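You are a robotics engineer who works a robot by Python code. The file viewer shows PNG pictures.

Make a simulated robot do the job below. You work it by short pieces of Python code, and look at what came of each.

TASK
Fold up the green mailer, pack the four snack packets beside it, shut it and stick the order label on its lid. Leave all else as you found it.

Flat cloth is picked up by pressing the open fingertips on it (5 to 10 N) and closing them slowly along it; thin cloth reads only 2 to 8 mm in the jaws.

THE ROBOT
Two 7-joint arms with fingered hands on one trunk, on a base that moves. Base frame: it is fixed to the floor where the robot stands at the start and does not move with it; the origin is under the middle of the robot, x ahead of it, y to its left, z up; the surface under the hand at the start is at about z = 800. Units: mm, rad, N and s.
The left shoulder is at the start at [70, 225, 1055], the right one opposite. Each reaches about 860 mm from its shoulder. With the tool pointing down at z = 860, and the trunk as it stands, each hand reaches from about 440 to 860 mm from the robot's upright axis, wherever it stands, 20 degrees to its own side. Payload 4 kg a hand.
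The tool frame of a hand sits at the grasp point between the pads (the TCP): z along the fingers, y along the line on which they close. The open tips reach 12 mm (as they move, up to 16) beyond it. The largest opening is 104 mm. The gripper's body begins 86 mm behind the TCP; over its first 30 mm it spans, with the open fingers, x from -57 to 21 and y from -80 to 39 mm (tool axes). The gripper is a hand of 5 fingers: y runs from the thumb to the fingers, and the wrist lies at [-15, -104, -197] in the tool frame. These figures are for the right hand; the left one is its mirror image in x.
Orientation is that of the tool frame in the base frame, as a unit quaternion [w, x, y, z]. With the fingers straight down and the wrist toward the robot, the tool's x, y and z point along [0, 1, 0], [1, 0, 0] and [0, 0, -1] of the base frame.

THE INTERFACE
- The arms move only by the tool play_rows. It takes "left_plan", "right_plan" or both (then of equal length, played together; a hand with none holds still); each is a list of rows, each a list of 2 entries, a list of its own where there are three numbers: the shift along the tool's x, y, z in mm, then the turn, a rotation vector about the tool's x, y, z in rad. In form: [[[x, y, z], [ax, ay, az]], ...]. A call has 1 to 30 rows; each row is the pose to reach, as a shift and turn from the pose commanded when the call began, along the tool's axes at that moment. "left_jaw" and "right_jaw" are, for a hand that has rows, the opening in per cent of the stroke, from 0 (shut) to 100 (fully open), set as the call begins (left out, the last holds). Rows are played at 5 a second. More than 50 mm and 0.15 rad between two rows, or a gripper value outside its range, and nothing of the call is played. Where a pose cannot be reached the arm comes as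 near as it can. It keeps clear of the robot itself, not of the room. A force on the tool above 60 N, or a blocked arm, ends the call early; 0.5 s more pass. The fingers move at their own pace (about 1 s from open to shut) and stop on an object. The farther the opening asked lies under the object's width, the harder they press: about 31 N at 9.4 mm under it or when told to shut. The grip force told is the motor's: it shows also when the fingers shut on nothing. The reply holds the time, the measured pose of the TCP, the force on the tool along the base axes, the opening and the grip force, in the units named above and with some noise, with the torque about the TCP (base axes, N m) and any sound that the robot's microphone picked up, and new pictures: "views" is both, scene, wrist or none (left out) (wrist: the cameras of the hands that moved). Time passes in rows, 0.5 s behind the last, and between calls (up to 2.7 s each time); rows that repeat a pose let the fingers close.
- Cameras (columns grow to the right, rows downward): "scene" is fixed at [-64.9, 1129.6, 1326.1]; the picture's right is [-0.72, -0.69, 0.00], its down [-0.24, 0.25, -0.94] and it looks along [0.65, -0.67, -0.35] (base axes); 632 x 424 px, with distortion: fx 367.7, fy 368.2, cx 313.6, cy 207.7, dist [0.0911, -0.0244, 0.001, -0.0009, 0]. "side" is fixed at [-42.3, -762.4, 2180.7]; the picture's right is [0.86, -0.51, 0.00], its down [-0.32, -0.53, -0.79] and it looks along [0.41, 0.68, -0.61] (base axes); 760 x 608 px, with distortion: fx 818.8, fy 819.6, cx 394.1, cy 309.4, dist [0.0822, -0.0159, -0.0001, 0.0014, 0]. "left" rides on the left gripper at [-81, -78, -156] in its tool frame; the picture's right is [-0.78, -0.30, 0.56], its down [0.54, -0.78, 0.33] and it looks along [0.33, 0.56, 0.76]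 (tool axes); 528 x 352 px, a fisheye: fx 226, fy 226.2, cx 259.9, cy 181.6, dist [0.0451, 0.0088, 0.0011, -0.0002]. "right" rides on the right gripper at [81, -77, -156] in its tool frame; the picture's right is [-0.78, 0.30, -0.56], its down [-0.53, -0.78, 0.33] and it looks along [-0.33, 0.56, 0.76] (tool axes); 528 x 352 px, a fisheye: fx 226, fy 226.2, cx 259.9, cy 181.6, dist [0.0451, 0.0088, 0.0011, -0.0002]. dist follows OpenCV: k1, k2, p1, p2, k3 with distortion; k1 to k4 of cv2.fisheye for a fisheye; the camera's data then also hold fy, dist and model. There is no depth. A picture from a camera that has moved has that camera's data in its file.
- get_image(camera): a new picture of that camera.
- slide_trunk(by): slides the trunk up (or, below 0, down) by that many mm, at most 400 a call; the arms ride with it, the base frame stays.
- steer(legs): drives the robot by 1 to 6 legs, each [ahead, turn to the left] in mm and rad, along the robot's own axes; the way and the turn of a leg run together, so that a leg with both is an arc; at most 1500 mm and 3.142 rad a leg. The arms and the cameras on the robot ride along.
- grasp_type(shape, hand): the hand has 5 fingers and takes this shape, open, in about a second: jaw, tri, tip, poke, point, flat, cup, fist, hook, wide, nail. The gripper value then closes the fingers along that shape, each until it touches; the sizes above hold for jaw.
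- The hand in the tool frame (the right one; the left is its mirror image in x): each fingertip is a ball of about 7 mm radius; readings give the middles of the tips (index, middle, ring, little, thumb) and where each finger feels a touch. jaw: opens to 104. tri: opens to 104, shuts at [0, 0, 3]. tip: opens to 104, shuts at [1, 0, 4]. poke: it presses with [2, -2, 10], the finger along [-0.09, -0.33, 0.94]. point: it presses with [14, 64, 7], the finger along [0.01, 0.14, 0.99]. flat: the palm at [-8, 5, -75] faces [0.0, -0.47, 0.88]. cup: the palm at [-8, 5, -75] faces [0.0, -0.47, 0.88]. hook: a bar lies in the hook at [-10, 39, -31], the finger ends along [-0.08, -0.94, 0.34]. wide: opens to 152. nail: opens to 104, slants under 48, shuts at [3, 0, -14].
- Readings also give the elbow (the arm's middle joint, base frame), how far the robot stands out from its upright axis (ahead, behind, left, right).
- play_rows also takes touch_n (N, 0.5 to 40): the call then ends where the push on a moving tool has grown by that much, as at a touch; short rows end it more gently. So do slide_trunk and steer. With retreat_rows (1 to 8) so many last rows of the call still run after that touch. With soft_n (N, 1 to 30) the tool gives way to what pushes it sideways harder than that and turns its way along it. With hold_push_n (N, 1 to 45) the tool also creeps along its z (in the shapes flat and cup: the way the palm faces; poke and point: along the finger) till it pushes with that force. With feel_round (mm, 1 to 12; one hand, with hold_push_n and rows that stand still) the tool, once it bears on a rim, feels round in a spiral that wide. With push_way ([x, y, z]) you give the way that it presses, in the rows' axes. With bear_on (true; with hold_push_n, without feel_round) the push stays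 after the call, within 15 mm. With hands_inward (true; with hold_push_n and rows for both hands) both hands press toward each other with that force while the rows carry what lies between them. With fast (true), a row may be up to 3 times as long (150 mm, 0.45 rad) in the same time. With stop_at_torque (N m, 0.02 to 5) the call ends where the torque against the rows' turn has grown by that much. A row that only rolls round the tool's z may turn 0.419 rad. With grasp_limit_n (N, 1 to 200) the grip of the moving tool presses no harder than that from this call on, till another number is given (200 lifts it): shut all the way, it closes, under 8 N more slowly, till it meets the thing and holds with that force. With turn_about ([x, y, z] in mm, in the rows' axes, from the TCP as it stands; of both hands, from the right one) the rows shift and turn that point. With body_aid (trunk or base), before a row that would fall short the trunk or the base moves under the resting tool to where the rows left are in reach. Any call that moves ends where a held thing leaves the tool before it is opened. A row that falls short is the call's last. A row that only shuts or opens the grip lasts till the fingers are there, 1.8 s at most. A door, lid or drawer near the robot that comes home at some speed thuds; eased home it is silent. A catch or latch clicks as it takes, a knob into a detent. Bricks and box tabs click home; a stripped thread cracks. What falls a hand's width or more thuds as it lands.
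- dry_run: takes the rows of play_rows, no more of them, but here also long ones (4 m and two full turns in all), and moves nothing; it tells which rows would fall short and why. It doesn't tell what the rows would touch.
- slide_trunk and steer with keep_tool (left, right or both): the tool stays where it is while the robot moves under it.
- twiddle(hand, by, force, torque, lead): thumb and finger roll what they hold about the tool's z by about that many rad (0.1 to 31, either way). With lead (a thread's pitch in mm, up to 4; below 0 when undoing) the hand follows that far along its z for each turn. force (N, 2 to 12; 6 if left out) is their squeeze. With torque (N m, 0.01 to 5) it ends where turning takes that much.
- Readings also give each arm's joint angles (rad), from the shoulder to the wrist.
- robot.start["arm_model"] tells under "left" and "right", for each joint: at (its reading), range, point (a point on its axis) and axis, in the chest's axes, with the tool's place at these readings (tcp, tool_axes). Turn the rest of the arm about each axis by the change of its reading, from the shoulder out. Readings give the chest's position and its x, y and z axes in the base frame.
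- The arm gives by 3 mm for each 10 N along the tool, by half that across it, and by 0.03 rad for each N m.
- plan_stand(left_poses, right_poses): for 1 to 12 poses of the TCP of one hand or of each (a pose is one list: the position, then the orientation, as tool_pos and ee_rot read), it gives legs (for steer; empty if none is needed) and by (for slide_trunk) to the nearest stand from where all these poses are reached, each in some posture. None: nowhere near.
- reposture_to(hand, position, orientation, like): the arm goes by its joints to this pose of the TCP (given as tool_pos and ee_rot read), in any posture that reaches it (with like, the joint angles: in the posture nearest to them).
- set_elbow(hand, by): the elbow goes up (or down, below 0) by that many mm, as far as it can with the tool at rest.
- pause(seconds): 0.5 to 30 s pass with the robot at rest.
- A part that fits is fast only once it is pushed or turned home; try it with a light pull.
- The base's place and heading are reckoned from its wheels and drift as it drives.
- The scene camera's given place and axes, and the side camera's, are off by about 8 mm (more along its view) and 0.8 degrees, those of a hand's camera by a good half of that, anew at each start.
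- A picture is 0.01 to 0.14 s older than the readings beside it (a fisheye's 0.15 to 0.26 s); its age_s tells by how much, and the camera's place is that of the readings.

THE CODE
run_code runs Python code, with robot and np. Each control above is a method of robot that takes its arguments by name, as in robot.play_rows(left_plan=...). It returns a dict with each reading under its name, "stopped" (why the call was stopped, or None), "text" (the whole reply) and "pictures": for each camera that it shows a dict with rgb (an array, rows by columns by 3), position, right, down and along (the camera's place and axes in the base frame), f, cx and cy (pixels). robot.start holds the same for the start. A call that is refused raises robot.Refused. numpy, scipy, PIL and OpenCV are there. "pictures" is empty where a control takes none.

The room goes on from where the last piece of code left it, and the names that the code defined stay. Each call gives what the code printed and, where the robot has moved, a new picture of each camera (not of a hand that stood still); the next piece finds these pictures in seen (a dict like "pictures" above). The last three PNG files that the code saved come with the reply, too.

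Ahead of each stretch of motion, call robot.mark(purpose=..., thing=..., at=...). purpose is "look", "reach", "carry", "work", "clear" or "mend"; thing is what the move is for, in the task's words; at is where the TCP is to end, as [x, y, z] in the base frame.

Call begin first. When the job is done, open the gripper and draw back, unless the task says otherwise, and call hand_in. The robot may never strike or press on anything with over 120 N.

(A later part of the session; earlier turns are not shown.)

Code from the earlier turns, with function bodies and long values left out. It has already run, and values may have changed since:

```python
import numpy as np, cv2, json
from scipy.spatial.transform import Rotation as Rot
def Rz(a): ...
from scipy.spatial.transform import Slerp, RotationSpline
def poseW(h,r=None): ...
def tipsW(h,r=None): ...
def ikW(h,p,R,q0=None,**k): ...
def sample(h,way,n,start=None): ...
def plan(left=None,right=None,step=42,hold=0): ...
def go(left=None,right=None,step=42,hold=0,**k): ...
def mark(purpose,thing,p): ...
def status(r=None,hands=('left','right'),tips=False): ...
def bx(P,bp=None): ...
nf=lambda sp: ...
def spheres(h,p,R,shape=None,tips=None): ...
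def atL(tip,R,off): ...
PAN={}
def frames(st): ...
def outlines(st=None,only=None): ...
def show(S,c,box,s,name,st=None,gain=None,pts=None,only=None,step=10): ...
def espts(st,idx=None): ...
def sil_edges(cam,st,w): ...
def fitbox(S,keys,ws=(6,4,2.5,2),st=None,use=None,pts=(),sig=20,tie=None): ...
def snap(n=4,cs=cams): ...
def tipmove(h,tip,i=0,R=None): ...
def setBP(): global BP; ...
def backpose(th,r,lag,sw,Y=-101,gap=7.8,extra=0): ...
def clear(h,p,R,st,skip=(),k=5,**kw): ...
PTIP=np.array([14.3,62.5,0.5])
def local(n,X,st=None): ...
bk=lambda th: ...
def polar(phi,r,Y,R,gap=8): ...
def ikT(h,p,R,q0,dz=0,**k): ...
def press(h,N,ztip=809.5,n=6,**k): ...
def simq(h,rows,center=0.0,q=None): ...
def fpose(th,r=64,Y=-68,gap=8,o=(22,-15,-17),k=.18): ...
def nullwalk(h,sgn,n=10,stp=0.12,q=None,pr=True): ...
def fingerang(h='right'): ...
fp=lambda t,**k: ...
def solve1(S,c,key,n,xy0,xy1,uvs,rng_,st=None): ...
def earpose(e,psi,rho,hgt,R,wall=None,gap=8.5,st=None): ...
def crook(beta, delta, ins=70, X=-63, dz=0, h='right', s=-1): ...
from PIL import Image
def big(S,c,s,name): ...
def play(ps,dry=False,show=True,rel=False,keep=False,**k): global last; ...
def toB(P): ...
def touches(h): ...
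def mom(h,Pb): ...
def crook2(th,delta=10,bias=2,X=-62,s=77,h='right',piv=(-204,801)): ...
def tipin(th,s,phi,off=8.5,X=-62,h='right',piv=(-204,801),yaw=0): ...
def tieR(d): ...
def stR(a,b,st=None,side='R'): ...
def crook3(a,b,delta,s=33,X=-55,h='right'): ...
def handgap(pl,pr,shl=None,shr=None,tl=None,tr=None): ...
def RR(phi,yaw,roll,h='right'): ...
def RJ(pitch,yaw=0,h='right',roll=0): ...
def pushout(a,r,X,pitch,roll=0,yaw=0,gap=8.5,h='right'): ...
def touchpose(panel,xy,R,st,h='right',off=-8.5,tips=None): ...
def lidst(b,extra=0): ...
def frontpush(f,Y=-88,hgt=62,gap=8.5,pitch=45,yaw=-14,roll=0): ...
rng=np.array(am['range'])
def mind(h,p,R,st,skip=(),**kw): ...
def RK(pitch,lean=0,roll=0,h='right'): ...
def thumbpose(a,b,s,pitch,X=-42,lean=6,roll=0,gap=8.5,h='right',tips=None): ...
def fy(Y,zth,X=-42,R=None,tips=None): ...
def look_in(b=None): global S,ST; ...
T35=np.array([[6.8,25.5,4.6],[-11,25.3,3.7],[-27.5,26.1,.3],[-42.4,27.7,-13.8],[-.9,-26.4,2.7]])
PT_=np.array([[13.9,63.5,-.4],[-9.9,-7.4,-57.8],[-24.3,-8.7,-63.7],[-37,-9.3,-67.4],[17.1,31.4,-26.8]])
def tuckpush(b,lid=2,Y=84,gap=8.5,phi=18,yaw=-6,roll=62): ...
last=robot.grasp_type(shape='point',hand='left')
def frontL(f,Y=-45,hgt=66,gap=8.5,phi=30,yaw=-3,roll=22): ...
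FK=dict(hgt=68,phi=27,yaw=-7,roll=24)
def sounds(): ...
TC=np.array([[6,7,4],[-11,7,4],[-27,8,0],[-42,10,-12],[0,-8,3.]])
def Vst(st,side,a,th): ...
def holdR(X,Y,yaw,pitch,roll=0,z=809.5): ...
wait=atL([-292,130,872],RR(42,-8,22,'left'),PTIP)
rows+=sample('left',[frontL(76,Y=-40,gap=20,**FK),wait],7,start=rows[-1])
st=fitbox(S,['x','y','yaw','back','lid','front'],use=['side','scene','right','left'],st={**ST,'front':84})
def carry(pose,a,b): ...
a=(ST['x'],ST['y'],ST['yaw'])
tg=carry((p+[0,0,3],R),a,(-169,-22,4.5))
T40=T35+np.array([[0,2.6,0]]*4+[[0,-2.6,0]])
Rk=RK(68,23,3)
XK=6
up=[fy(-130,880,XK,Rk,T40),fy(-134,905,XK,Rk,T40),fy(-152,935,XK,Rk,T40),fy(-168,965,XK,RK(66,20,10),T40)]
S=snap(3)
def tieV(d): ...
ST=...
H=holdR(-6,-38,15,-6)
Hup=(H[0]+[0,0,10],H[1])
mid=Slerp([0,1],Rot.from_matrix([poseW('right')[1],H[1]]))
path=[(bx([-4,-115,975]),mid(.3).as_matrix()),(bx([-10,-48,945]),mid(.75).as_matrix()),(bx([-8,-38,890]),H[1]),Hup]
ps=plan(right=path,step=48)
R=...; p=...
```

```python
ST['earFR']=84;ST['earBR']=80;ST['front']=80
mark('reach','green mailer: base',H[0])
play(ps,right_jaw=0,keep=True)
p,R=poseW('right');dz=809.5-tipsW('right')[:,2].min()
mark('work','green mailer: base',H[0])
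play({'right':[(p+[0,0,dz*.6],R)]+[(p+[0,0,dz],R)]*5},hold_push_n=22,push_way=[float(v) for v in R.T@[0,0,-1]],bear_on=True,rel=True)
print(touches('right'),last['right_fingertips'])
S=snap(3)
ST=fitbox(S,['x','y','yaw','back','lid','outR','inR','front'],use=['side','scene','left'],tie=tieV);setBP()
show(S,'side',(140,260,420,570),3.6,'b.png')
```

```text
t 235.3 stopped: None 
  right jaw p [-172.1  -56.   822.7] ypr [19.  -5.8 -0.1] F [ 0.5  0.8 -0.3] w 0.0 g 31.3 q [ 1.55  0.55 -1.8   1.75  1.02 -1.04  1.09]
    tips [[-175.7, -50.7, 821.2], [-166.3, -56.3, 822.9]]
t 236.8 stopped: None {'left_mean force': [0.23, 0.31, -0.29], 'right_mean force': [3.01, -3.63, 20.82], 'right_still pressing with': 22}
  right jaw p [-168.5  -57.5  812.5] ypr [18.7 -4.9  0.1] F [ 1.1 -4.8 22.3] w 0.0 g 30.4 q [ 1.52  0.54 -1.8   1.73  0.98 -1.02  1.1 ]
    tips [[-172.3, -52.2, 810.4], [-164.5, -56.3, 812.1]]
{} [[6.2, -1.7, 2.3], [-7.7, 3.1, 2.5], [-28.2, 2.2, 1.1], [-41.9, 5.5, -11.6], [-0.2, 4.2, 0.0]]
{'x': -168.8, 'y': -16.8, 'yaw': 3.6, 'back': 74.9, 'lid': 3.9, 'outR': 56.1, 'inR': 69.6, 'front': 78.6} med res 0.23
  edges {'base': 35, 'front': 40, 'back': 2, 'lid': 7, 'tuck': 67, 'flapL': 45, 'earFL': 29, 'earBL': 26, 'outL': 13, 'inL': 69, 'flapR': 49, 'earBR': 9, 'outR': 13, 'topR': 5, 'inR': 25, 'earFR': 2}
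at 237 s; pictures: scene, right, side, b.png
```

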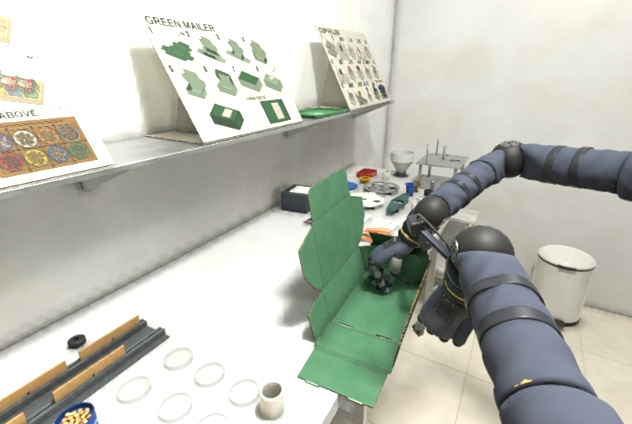

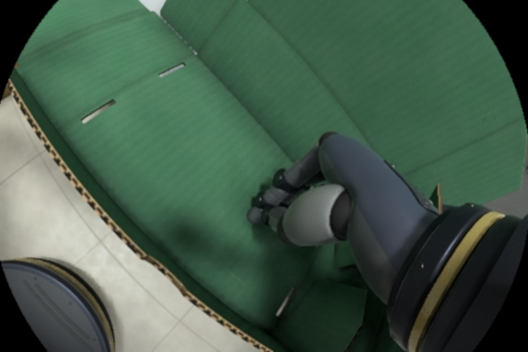

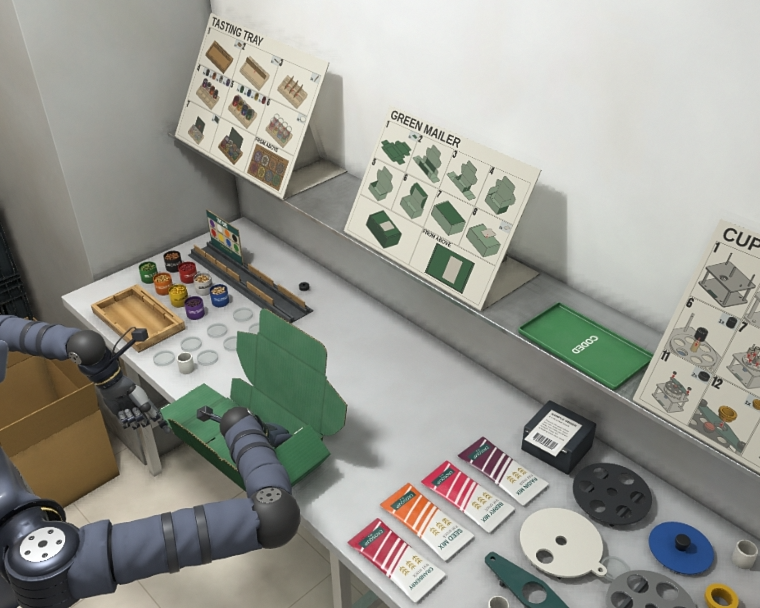

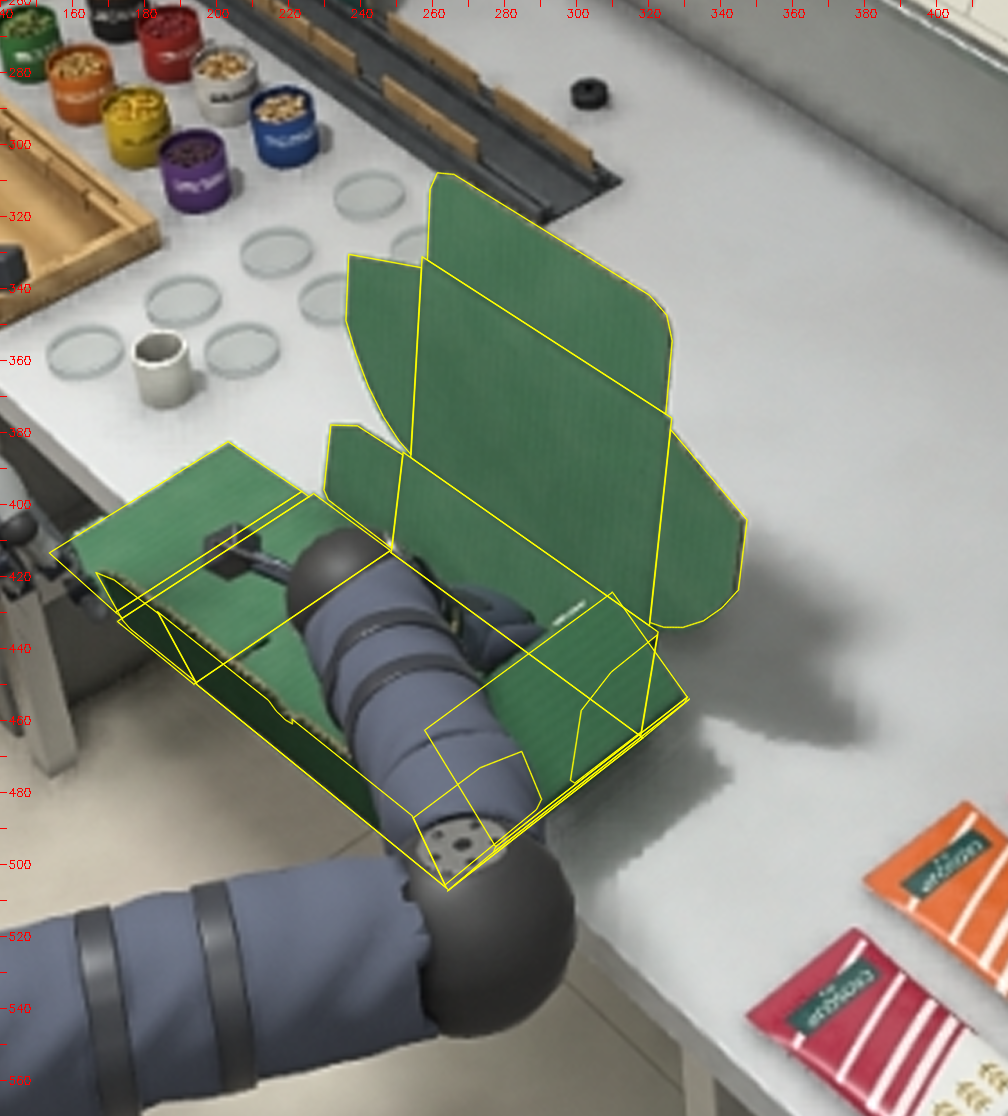

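```python
import itertools,time
def jm(q,e): return float(np.min(np.minimum(q-rng[:,0],rng[:,1]-q))-e/50)
def gapv(pl,pr,tl=None,tr=None):
    n1,P1,r1=spheres('left',*pl,tips=tl);n2,P2,r2=spheres('right',*pr,tips=tr)
    return float((np.linalg.norm(P1[:,None]-P2[None],axis=2)-r1[:,None]-r2[None]).min())
def evalseq(e,seq,q0):
    out=[];q=q0
    for psi,wall,rho,hgt,gap,o in seq:
        (p,R),st=earpose(e,psi,rho,hgt,RR(*o,'left'),wall,gap)
        q,er,_,_=ikW('left',p,R,q)
        c=mind('left',p,R,st,skip=[('tip0',e),('f0',e)],tips=PT_)
        n,P,r=spheres('left',p,R,tips=PT_);mug=(np.maximum(np.hypot(P[:,0]+116,P[:,1]-343)-22,P[:,2]-841)-r).min()
        out.append((p,R,q,jm(q,er),c,gapv((p,R),poseW('right'),tl=PT_),mug))
    return out
t=time.time()
qL=np.array(last['left_joint angles'])
for e,stages in(('earFL',[(0,79,56,50,20),(45,89,56,50,8.5),(90,86,56,50,8.5),(135,64,56,50,8.5)]),('earBL',[(0,75,56,46,20),(45,88,56,48,8.5),(90,84,56,50,8.5),(135,56,56,50,8.5)])):
    for sg in stages:
        res=[]
        for o in itertools.product((15,35,55),(-25,-5,15),(0,25,50)):
            p,R,q,m,c,g,mug=evalseq(e,[sg+(o,)],qL)[0]
            res.append((round(min(c[0],12)+40*min(m,.3)+min(g,40)/10,1),o,round(m,2),'%s %.0f'%(c[1],c[0]),round(g),round(mug)))
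        print(e,sg[:2]);[print('    ',r) for r in sorted(res,reverse=True)[:6]]
print(time.time()-t)
```

```text
earFL (0, 79)
     (28.0, (55, 15, 50), 0.37, 'thtip/earFL 22', 126, 177)
     (28.0, (55, 15, 25), 0.51, 'thtip/earFL 13', 123, 176)
     (28.0, (35, 15, 50), 0.41, 'thtip/earFL 24', 167, 155)
     (28.0, (35, 15, 25), 0.52, 'thtip/earFL 18', 154, 148)
     (28.0, (35, -5, 0), 0.4, 'thtip/earFL 18', 147, 165)
     (28.0, (15, 15, 50), 0.54, 'thtip/earFL 24', 175, 154)
earFL (45, 89)
     (28.0, (55, 15, 50), 0.6, 'thtip/earFL 17', 129, 137)
     (28.0, (55, 15, 25), 0.54, 'thtip/earFL 14', 114, 144)
     (28.0, (55, 15, 0), 0.45, 'thtip/earFL 14', 108, 144)
     (28.0, (55, -5, 50), 0.31, 'thtip/earFL 19', 117, 167)
     (28.0, (55, -5, 25), 0.45, 'thtip/earFL 14', 107, 167)
     (28.0, (35, 15, 50), 0.64, 'thtip/earFL 25', 154, 108)
earFL (90, 86)
     (28.0, (55, 15, 50), 0.65, 'thtip/earFL 15', 97, 149)
     (28.0, (55, 15, 25), 0.55, 'thtip/earFL 16', 85, 158)
     (28.0, (35, 15, 50), 0.7, 'thtip/earFL 23', 124, 112)
     (28.0, (35, 15, 25), 0.67, 'thtip/earFL 22', 116, 126)
     (28.0, (35, 15, 0), 0.52, 'cam/flapL 21', 107, 132)
     (28.0, (35, -5, 50), 0.39, 'thtip/earFL 18', 115, 162)
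earFL (135, 64)
     (28.0, (55, 15, 50), 0.6, 'thtip/earFL 21', 49, 193)
     (28.0, (55, -5, 50), 0.32, 'thtip/earFL 14', 51, 233)
     (28.0, (35, 15, 50), 0.56, 'thtip/earFL 23', 77, 149)
     (28.0, (35, 15, 25), 0.71, 'thtip/earFL 28', 65, 163)
     (28.0, (35, 15, 0), 0.59, 'thtip/earFL 31', 57, 158)
     (28.0, (35, -5, 25), 0.41, 'thtip/earFL 21', 59, 195)
earBL (0, 75)
     (28.0, (35, 15, 25), 0.49, 'thtip/earBL 16', 205, 52)
     (28.0, (35, -5, 0), 0.63, 'th/flapL 14', 199, 74)
     (28.0, (15, 15, 25), 0.45, 'thtip/earBL 17', 204, 31)
     (28.0, (15, -5, 0), 0.65, 'thtip/earBL 17', 204, 48)
     (np.float64(27.1), (35, 15, 50), 0.67, 'thtip/earBL 11', 204, 42)
     (np.float64(26.7), (15, 15, 50), 0.63, 'thtip/earBL 11', 204, 17)
earBL (45, 88)
     (28.0, (55, 15, 50), 0.62, 'thtip/earBL 15', 160, 82)
     (28.0, (55, -5, 50), 0.65, 'thtip/earBL 14', 131, 106)
     (28.0, (55, -5, 25), 0.63, 'thtip/earBL 13', 118, 119)
     (28.0, (55, -5, 0), 0.53, 'thtip/earBL 12', 126, 119)
     (28.0, (55, -25, 50), 0.44, 'thtip/earBL 14', 95, 135)
     (28.0, (55, -25, 25), 0.47, 'thtip/earBL 13', 86, 139)
earBL (90, 84)
     (28.0, (55, 15, 50), 0.63, 'thtip/earBL 20', 118, 123)
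     (28.0, (55, -5, 50), 0.59, 'thtip/earBL 19', 92, 147)
     (28.0, (55, -5, 25), 0.62, 'thtip/earBL 18', 79, 160)
     (28.0, (55, -5, 0), 0.42, 'thtip/earBL 15', 88, 160)
     (28.0, (55, -25, 50), 0.4, 'thtip/earBL 16', 66, 176)
     (28.0, (55, -25, 25), 0.38, 'thtip/earBL 17', 48, 181)
earBL (135, 56)
     (28.0, (55, 15, 50), 0.62, 'thtip/earBL 29', 101, 151)
     (28.0, (55, 15, 25), 0.47, 'thtip/earBL 24', 96, 170)
     (28.0, (55, -5, 50), 0.71, 'thtip/earBL 30', 67, 168)
     (28.0, (55, -5, 25), 0.62, 'thtip/earBL 27', 69, 186)
     (28.0, (55, -5, 0), 0.5, 'thtip/earBL 24', 85, 192)
     (28.0, (35, 15, 50), 0.75, 'thtip/earBL 33', 102, 118)
15.362544775009155
at 237 s; pictures: none, as the robot has not moved
```

```python
oF=(40,2,14)
seqF=[(0,79,58,48,17,oF),(3,82,58,48,8.5,oF),(28,89,58,49,8.5,oF),(58,89,57,50,8.5,oF),(90,86,57,50,8.5,oF),(115,76,57,50,8.5,oF),(135,61,57,50,8.5,oF)]
o=evalseq('earFL',seqF,qL)
for r in o: print(toB(r[0]+r[1]@(PTIP*[-1,1,1])).round(0),round(r[3],2),r[4],round(r[5]))
path=[(r[0],r[1]) for r in o]
mark('work','green mailer: left front ear',path[-1][0])
go(left=path,step=24,hold=1,show=2)
S=snap(3)
st=fitbox(S,['x','y','yaw','back','front','earFL'],use=['side','scene','right'],st={**ST,'earFL':135,'front':62})
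print(touches('left'))
show(S,'side',(140,380,330,520),6,'b.png',st=st,gain=.8);show(S,'right',(0,0,400,352),3,'a.png',st=st,gain=.7);show(S,'scene',(300,230,480,420),5.5,'c.png',st=st)
```

```text
[-103.  177.  845.] 0.4 (np.float64(16.479735806831492), 'thtip/earFL') 145
[-90. 177. 848.] 0.45 (np.float64(15.29000716072635), 'thtip/earFL') 143
[-59. 174. 850.] 0.57 (np.float64(18.68668474423891), 'thtip/earFL') 139
[-35. 156. 852.] 0.67 (np.float64(19.728134653160822), 'thtip/earFL') 125
[-24. 127. 855.] 0.7 (np.float64(19.76372804549809), 'thtip/earFL') 99
[-36. 102. 863.] 0.62 (np.float64(22.02619310247909), 'thtip/earFL') 72
[-61.  84. 867.] 0.51 (np.float64(26.677887515067123), 'thtip/earFL') 49
t 240.4 stopped: None {'left_touch': [[-10.7, 60.8, 4.7], None, None, None, None], 'right_still pressing with': 22}
  left point p [-257.7   40.5  920.4] ypr [ 67.1 -59.6 -14.6] F [0.7 0.4 0. ] w 95.9 g 0.1 q [ 1.27  0.72 -1.22  1.92  1.54 -1.38  2.49]
    tips [[-232.0, 67.1, 868.8], [-232.1, 75.3, 909.3]]
  right jaw p [-168.5  -57.5  812.5] ypr [18.7 -5.   0. ] F [ 0.2 -5.1 22.1] w 0.0 g 30.7 q [ 1.52  0.54 -1.8   1.73  0.98 -1.02  1.1 ]
    tips [[-172.3, -52.2, 810.4], [-164.5, -56.3, 812.1]]
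{'x': -168.9, 'y': -16.8, 'yaw': 3.5, 'back': 74.8, 'front': 66.4, 'earFL': 135.0} med res 0.34
  edges {'base': 24, 'front': 32, 'back': 2, 'lid': 7, 'tuck': 66, 'flapL': 45, 'earFL': 7, 'earBL': 27, 'inL': 50, 'flapR': 47, 'earBR': 5, 'outR': 11, 'topR': 4, 'inR': 16, 'outL': 17}
{0: [-61.7, 83.8, 867.0]}
at 240 s; pictures: scene, left, side, b.png, a.png, c.png
```

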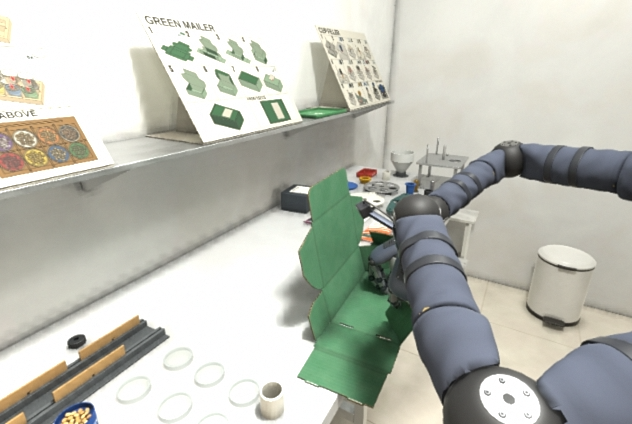

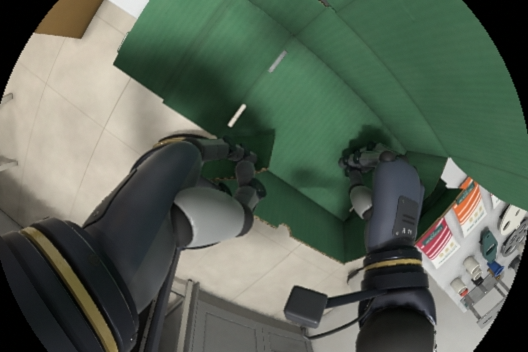

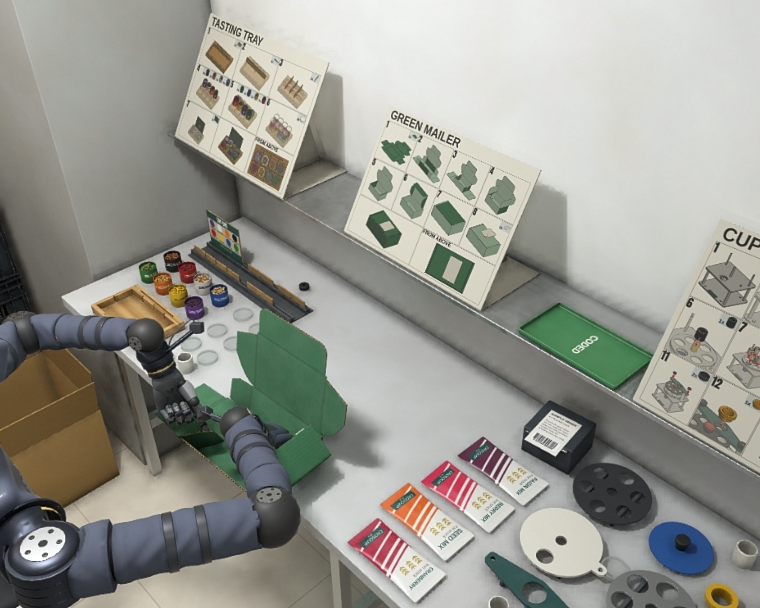

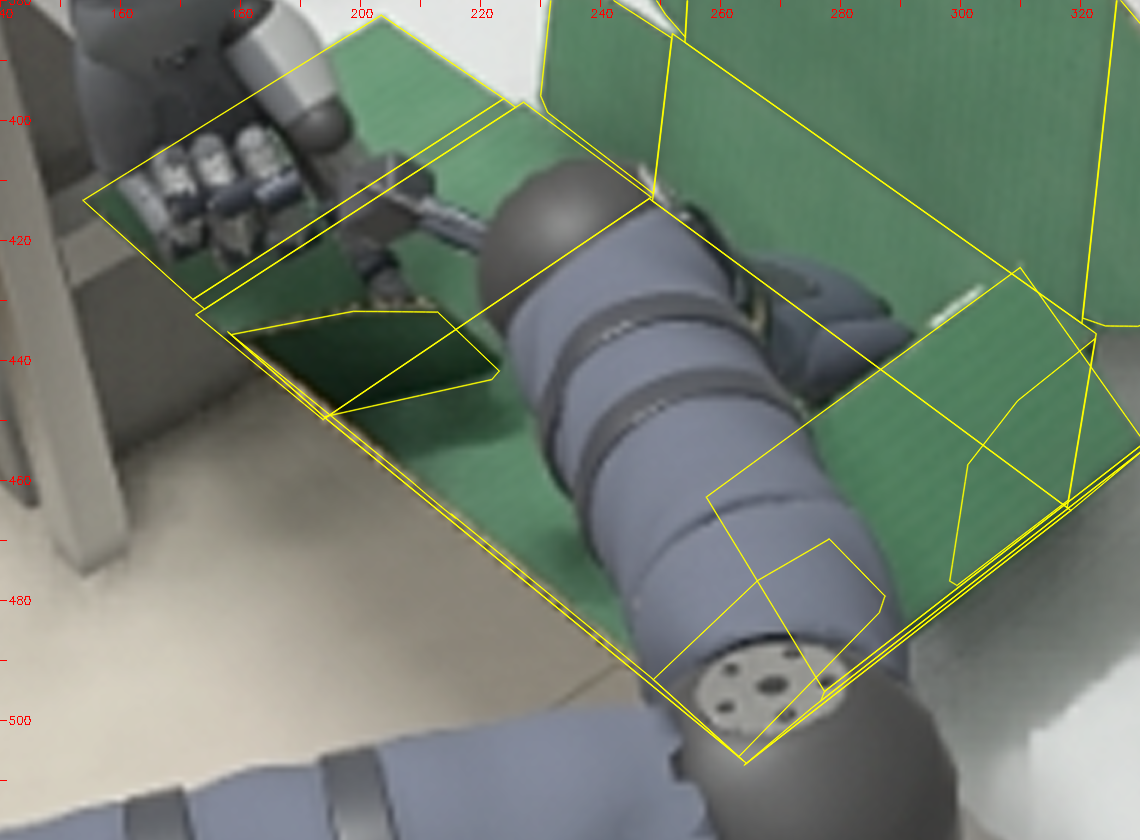

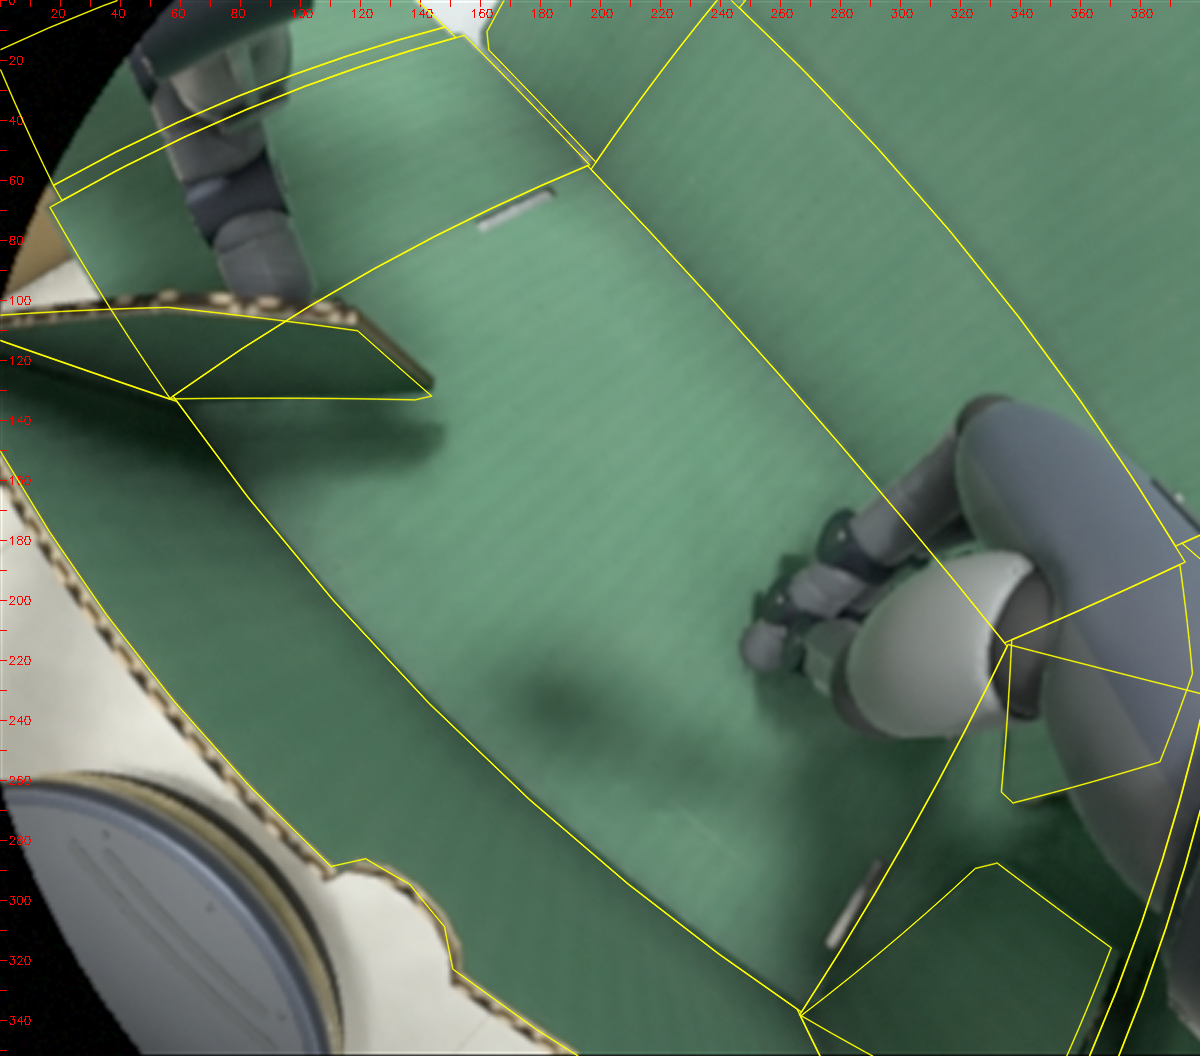

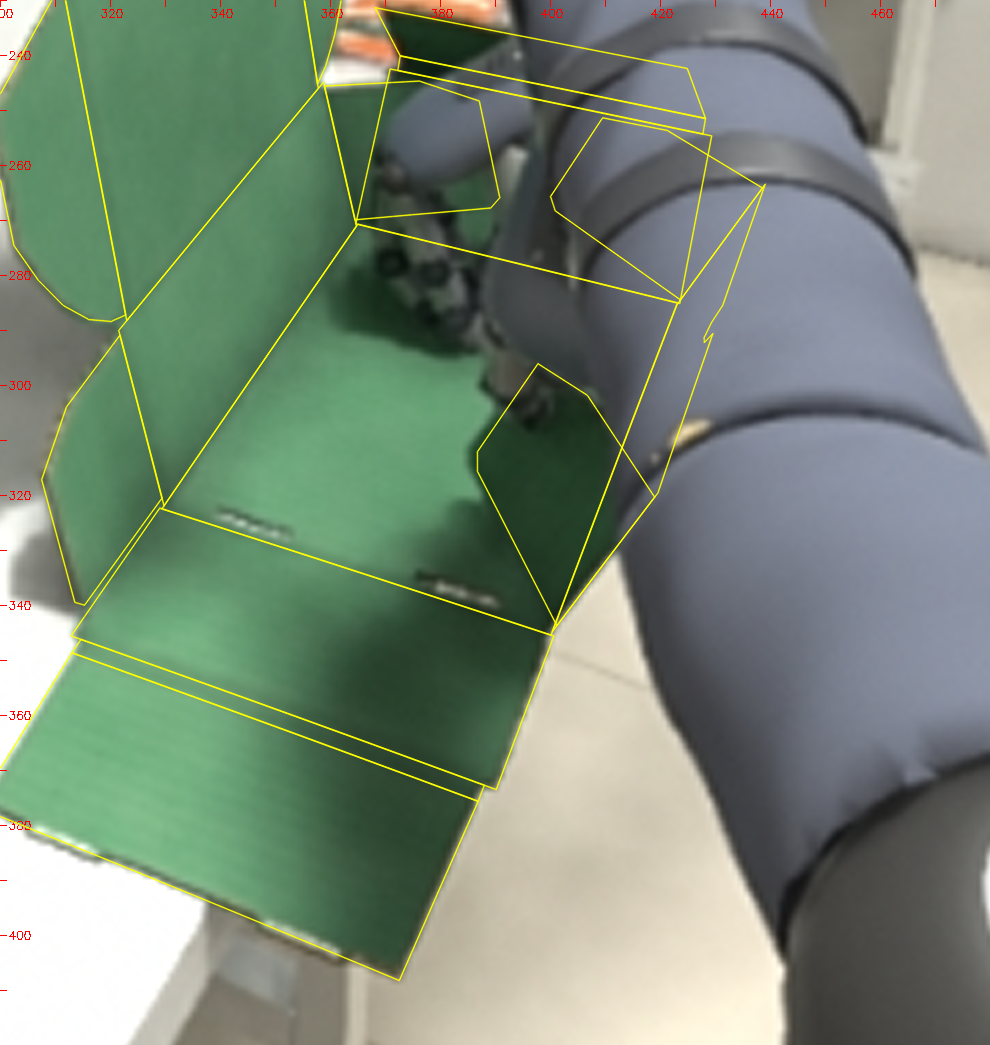

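```python
import inspect
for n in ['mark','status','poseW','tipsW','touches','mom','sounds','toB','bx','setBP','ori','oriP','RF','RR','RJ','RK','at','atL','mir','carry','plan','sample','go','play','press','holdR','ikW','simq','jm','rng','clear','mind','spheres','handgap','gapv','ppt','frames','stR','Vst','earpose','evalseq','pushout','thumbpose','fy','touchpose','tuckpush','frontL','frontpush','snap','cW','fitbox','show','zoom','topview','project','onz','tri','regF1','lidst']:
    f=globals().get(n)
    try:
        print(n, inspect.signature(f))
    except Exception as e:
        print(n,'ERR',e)
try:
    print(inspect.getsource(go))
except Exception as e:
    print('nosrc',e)
print(ST); print(st)
status()
```

```text
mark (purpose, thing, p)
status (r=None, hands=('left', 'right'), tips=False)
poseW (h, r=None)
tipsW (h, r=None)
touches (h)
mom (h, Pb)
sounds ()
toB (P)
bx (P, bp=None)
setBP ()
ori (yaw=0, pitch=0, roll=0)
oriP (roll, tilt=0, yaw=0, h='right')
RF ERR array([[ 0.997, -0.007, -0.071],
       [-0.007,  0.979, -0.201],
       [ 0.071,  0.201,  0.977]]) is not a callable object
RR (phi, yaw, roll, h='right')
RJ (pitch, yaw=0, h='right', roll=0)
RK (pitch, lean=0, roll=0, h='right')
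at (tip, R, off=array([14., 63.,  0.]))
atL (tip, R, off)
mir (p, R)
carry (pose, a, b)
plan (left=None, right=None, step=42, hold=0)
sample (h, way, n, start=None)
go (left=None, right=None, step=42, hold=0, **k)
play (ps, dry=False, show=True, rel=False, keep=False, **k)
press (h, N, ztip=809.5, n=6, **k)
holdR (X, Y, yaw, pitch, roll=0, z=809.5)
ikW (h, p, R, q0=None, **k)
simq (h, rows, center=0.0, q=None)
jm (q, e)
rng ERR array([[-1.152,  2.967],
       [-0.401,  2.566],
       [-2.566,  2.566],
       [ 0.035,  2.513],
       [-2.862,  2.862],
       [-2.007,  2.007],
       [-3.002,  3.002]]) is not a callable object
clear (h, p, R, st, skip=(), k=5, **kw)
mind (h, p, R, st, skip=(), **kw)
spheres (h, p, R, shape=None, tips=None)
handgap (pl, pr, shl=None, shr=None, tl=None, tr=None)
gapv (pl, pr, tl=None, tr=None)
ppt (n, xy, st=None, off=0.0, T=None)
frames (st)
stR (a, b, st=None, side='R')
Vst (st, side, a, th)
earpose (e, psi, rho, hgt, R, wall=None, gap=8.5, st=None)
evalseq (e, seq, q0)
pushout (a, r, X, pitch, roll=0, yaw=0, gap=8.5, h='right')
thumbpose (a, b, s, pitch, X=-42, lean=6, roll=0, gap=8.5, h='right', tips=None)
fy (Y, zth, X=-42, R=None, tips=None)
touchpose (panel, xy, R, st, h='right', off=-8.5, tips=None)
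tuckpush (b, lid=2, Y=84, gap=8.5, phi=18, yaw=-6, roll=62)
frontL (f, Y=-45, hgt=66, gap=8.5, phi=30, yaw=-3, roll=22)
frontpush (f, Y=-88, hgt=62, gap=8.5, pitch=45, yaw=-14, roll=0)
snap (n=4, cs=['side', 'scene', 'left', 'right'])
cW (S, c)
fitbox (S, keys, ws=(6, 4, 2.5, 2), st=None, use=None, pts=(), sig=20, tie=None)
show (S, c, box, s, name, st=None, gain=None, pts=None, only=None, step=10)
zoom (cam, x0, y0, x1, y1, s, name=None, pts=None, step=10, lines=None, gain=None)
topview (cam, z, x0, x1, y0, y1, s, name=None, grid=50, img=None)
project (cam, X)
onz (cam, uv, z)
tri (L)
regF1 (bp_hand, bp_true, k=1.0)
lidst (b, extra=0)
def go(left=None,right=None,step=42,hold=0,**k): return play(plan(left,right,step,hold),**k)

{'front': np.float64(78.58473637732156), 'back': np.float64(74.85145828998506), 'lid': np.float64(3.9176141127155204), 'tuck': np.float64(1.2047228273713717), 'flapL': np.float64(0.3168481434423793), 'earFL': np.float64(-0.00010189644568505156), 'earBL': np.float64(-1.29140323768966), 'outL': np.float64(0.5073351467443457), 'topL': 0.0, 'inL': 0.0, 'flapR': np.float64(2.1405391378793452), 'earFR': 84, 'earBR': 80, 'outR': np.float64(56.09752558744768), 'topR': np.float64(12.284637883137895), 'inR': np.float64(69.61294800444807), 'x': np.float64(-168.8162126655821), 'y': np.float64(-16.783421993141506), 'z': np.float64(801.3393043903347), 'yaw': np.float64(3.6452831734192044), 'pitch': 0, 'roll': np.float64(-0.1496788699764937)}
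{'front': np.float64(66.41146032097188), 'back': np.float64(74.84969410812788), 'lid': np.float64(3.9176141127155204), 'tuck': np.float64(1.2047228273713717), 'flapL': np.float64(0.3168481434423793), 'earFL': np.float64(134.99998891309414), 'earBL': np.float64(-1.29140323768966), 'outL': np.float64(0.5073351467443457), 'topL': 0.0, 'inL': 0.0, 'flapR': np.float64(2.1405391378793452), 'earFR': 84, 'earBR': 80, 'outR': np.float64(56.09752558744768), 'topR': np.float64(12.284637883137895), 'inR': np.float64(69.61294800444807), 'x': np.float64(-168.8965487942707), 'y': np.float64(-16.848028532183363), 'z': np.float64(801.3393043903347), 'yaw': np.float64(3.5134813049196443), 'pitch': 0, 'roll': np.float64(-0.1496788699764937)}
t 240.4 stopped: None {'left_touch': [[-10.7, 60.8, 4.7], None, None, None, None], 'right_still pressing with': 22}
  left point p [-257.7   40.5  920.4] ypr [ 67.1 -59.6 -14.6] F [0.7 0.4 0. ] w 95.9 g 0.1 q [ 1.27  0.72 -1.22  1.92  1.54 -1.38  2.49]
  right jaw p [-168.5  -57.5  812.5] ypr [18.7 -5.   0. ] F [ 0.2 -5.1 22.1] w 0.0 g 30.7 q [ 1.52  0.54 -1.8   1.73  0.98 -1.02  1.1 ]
at 240 s; pictures: none, as the robot has not moved
```

```python
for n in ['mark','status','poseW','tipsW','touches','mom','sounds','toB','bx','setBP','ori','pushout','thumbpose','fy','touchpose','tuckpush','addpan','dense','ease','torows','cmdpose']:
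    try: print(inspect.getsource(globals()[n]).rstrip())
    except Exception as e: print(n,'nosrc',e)
print(seqF, oF, qL)
print({k:(d['par'],np.round(d['poly'],1).tolist()) for k,d in PAN.items()})
S=snap(4)
show(S,'side',(230,200,560,460),3,'a.png',st=st)
show(S,'scene',(230,130,470,300),4,'b.png',st=st)
show(S,'left',(0,0,528,352),2,'c.png',st=st)
```

```text
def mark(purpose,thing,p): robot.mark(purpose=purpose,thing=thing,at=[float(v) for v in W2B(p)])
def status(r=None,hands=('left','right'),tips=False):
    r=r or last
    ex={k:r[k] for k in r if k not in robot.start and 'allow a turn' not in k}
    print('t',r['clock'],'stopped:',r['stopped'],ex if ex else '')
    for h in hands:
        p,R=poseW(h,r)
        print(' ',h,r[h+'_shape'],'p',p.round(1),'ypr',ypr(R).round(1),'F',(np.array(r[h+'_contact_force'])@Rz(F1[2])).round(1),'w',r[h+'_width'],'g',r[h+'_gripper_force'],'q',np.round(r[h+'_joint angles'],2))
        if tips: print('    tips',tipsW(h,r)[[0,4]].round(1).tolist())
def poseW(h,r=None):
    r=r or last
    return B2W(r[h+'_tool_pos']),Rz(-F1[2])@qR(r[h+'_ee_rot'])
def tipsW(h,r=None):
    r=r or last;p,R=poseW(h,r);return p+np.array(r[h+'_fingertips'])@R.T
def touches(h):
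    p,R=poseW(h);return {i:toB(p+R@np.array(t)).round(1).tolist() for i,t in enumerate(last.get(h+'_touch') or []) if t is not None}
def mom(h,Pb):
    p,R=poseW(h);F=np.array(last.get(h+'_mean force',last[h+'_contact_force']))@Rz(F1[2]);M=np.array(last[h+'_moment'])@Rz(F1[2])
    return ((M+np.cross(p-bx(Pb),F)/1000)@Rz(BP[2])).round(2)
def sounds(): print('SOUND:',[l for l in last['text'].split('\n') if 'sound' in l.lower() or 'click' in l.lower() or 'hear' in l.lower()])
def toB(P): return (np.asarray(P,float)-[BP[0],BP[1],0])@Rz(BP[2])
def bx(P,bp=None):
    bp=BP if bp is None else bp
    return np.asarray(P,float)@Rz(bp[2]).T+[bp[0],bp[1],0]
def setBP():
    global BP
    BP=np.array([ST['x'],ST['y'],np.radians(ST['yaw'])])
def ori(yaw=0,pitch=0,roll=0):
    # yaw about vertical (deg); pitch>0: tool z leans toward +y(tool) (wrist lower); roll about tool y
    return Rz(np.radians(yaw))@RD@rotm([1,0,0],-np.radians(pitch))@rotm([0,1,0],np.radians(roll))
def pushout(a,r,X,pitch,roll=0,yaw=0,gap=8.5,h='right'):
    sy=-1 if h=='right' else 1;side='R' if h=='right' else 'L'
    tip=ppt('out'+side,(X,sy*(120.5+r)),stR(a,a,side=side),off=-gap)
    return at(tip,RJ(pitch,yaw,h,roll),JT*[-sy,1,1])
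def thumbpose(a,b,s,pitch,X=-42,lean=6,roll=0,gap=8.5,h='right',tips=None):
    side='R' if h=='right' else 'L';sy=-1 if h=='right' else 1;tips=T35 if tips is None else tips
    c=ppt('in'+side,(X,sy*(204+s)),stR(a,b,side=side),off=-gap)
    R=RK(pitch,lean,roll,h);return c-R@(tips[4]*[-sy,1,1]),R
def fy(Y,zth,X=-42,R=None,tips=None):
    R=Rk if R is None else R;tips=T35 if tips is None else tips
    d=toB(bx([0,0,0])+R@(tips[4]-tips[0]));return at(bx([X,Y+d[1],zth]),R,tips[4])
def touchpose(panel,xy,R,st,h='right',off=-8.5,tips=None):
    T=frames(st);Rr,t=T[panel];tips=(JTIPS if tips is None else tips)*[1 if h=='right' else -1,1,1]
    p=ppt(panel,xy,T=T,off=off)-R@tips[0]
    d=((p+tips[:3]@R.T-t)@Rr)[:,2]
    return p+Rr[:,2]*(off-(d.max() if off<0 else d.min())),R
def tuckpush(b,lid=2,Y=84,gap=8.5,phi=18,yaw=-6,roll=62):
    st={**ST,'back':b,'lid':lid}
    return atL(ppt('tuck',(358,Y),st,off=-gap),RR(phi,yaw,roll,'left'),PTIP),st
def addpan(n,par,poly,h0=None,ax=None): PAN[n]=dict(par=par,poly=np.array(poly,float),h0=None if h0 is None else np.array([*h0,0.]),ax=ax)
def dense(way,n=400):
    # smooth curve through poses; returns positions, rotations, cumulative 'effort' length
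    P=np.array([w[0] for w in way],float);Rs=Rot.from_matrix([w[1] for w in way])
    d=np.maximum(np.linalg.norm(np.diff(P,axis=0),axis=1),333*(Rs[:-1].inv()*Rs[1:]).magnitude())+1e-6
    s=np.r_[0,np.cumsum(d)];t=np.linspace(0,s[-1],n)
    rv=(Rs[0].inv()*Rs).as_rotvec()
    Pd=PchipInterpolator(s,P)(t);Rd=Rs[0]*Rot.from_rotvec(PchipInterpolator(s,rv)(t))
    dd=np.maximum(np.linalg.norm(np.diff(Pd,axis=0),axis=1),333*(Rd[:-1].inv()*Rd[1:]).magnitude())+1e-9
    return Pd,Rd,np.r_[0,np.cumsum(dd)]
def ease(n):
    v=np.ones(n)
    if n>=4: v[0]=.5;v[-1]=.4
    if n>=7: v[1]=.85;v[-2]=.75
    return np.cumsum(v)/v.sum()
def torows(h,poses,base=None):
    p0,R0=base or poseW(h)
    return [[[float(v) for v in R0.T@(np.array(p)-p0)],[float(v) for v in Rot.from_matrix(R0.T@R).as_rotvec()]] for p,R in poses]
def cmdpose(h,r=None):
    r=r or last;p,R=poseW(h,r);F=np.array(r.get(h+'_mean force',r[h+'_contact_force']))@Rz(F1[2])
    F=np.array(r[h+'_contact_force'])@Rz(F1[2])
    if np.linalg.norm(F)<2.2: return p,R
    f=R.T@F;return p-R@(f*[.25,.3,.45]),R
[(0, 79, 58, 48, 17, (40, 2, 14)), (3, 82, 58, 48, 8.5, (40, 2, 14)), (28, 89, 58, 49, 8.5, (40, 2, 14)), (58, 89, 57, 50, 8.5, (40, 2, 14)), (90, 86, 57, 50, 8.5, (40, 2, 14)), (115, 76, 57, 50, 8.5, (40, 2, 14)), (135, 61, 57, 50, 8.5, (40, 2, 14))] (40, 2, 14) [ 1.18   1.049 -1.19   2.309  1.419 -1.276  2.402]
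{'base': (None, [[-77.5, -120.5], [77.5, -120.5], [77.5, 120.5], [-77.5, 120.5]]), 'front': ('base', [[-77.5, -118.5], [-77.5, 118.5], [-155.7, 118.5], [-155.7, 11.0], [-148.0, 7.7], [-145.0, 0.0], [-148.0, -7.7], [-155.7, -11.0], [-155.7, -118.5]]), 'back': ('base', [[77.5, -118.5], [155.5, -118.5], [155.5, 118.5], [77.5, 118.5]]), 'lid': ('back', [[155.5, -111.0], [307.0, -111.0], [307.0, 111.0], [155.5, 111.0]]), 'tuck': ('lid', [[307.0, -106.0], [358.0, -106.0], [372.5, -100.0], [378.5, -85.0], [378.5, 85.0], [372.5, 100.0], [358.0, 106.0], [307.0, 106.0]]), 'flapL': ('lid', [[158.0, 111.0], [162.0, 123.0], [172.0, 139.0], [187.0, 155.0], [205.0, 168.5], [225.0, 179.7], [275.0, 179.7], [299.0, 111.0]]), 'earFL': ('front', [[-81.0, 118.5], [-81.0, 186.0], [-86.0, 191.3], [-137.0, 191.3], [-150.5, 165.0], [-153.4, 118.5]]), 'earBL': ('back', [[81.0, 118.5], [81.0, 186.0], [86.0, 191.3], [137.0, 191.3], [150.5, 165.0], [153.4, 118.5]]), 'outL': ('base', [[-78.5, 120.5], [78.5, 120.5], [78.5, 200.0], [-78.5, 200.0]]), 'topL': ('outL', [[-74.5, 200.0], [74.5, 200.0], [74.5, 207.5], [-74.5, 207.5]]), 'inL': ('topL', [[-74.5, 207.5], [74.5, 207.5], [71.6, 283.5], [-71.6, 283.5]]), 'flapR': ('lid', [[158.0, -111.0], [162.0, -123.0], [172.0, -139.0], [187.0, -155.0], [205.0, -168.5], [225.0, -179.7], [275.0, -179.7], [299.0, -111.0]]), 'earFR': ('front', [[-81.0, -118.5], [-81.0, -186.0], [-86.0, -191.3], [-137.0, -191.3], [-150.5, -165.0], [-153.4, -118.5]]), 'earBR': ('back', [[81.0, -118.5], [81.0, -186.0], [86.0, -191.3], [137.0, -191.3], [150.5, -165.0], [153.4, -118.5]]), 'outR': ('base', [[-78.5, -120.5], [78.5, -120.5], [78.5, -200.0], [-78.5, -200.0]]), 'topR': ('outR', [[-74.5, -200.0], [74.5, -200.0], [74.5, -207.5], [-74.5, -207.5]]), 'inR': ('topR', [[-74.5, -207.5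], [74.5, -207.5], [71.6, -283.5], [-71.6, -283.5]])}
at 240 s; pictures: a.png, b.png, c.png
```

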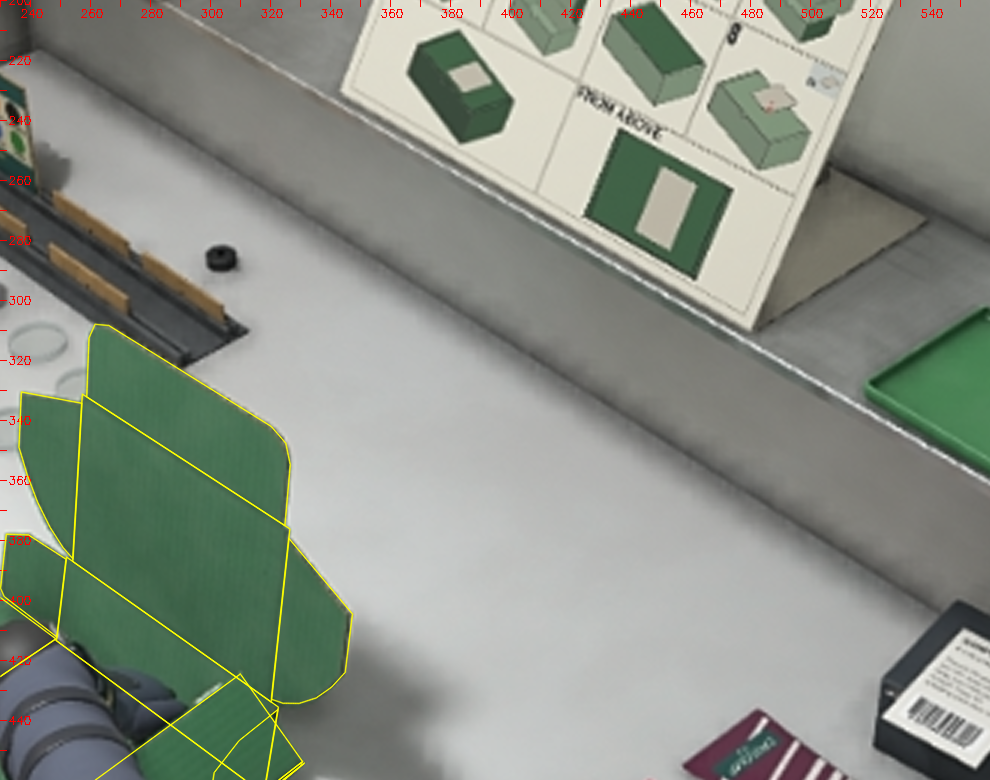

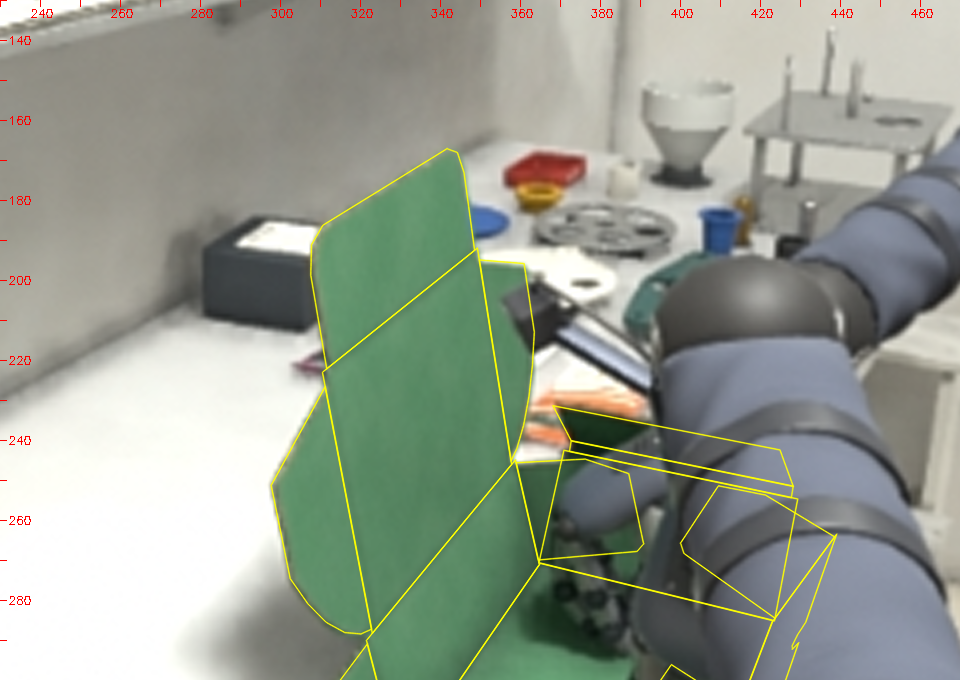

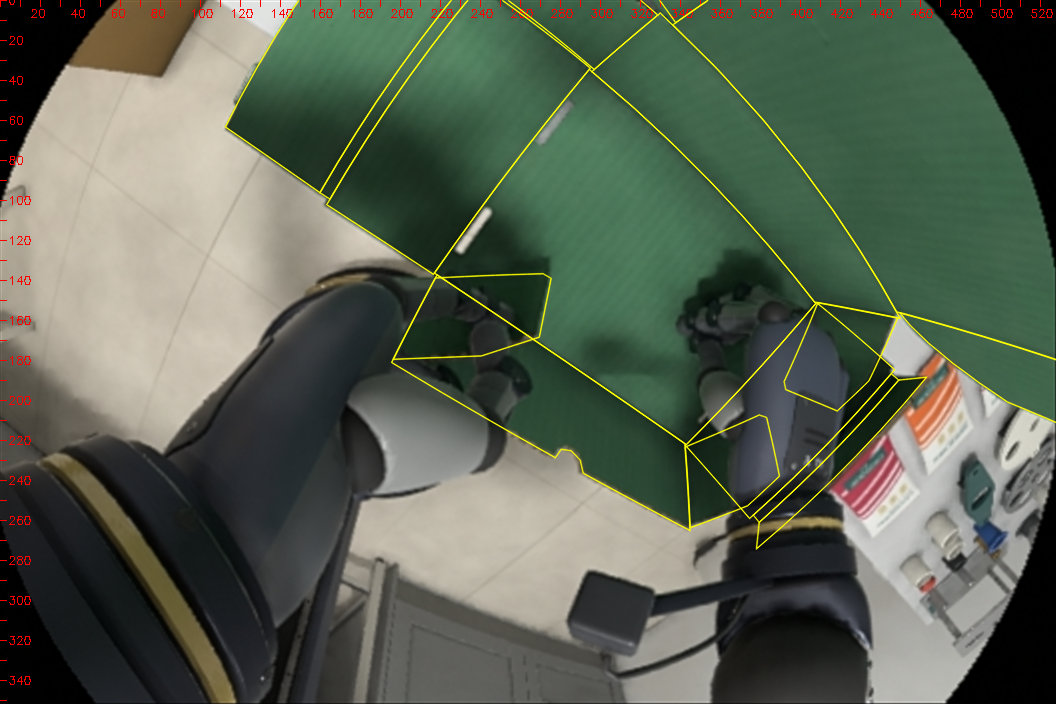

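```python
ST=dict(st);setBP()
Image.fromarray(S['side']['rgb']).resize((1140,912)).save('a.png')
Image.fromarray(S['scene']['rgb']).resize((1264,848)).save('b.png')
show(S,'right',(0,0,528,352),2,'c.png',st=st)
print(last['text'])
```

```text
clock: 240.4
left_tool_pos: [237.4, 504.7, 920.4]
left_ee_rot: [0.07, 0.007, 0.863, -0.5]
left_contact_force: [0.6, 0.6, 0.0]
left_moment: [0.04, -0.02, 0.03]
left_width: 95.9
left_gripper_force: 0.1
left_shape: point
left_fingertips: [[-13.8, 62.0, -0.1], [10.2, -7.0, -57.2], [25.0, -10.2, -62.4], [37.2, -10.0, -66.0], [-17.5, 30.9, -27.1]]
left_touch: [[-10.7, 60.8, 4.7], -, -, -, -]
left_joint angles: [1.267, 0.719, -1.218, 1.92, 1.545, -1.384, 2.491]
left_elbow: [-15.0, 848.0, 1041.9]
right_tool_pos: [347.0, 430.3, 812.5]
right_ee_rot: [-0.021, 0.483, 0.875, -0.038]
right_contact_force: [1.4, -4.9, 22.1]
right_still pressing with: 22
right_moment: [-0.15, -0.07, -0.04]
right_width: 0.0
right_gripper_force: 30.7
right_shape: jaw
right_fingertips: [[6.2, -1.7, 2.3], [-7.7, 3.1, 2.5], [-28.2, 2.2, 1.1], [-41.9, 5.5, -11.6], [-0.2, 4.2, 0.0]]
right_joint angles: [1.52, 0.541, -1.799, 1.73, 0.979, -1.018, 1.101]
right_elbow: [230.1, 76.7, 1095.7]
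left joints allow a turn about the tool's z of: [6.283, -1.571]
trunk travel left (down, up): [-607.0, 333.0]
robot x, y, heading: [-219.1, 349.8, 0.256]
stands out: [619.0, 270.0, 501.0, 449.0]
chest position: [-217.4, 348.2, 1113.2]
chest axes: [[0.9672, 0.2539, 0.0022], [-0.2539, 0.9672, 0.0002], [-0.002, -0.0008, 1.0]]
at 240 s; pictures: a.png, b.png, c.png
```

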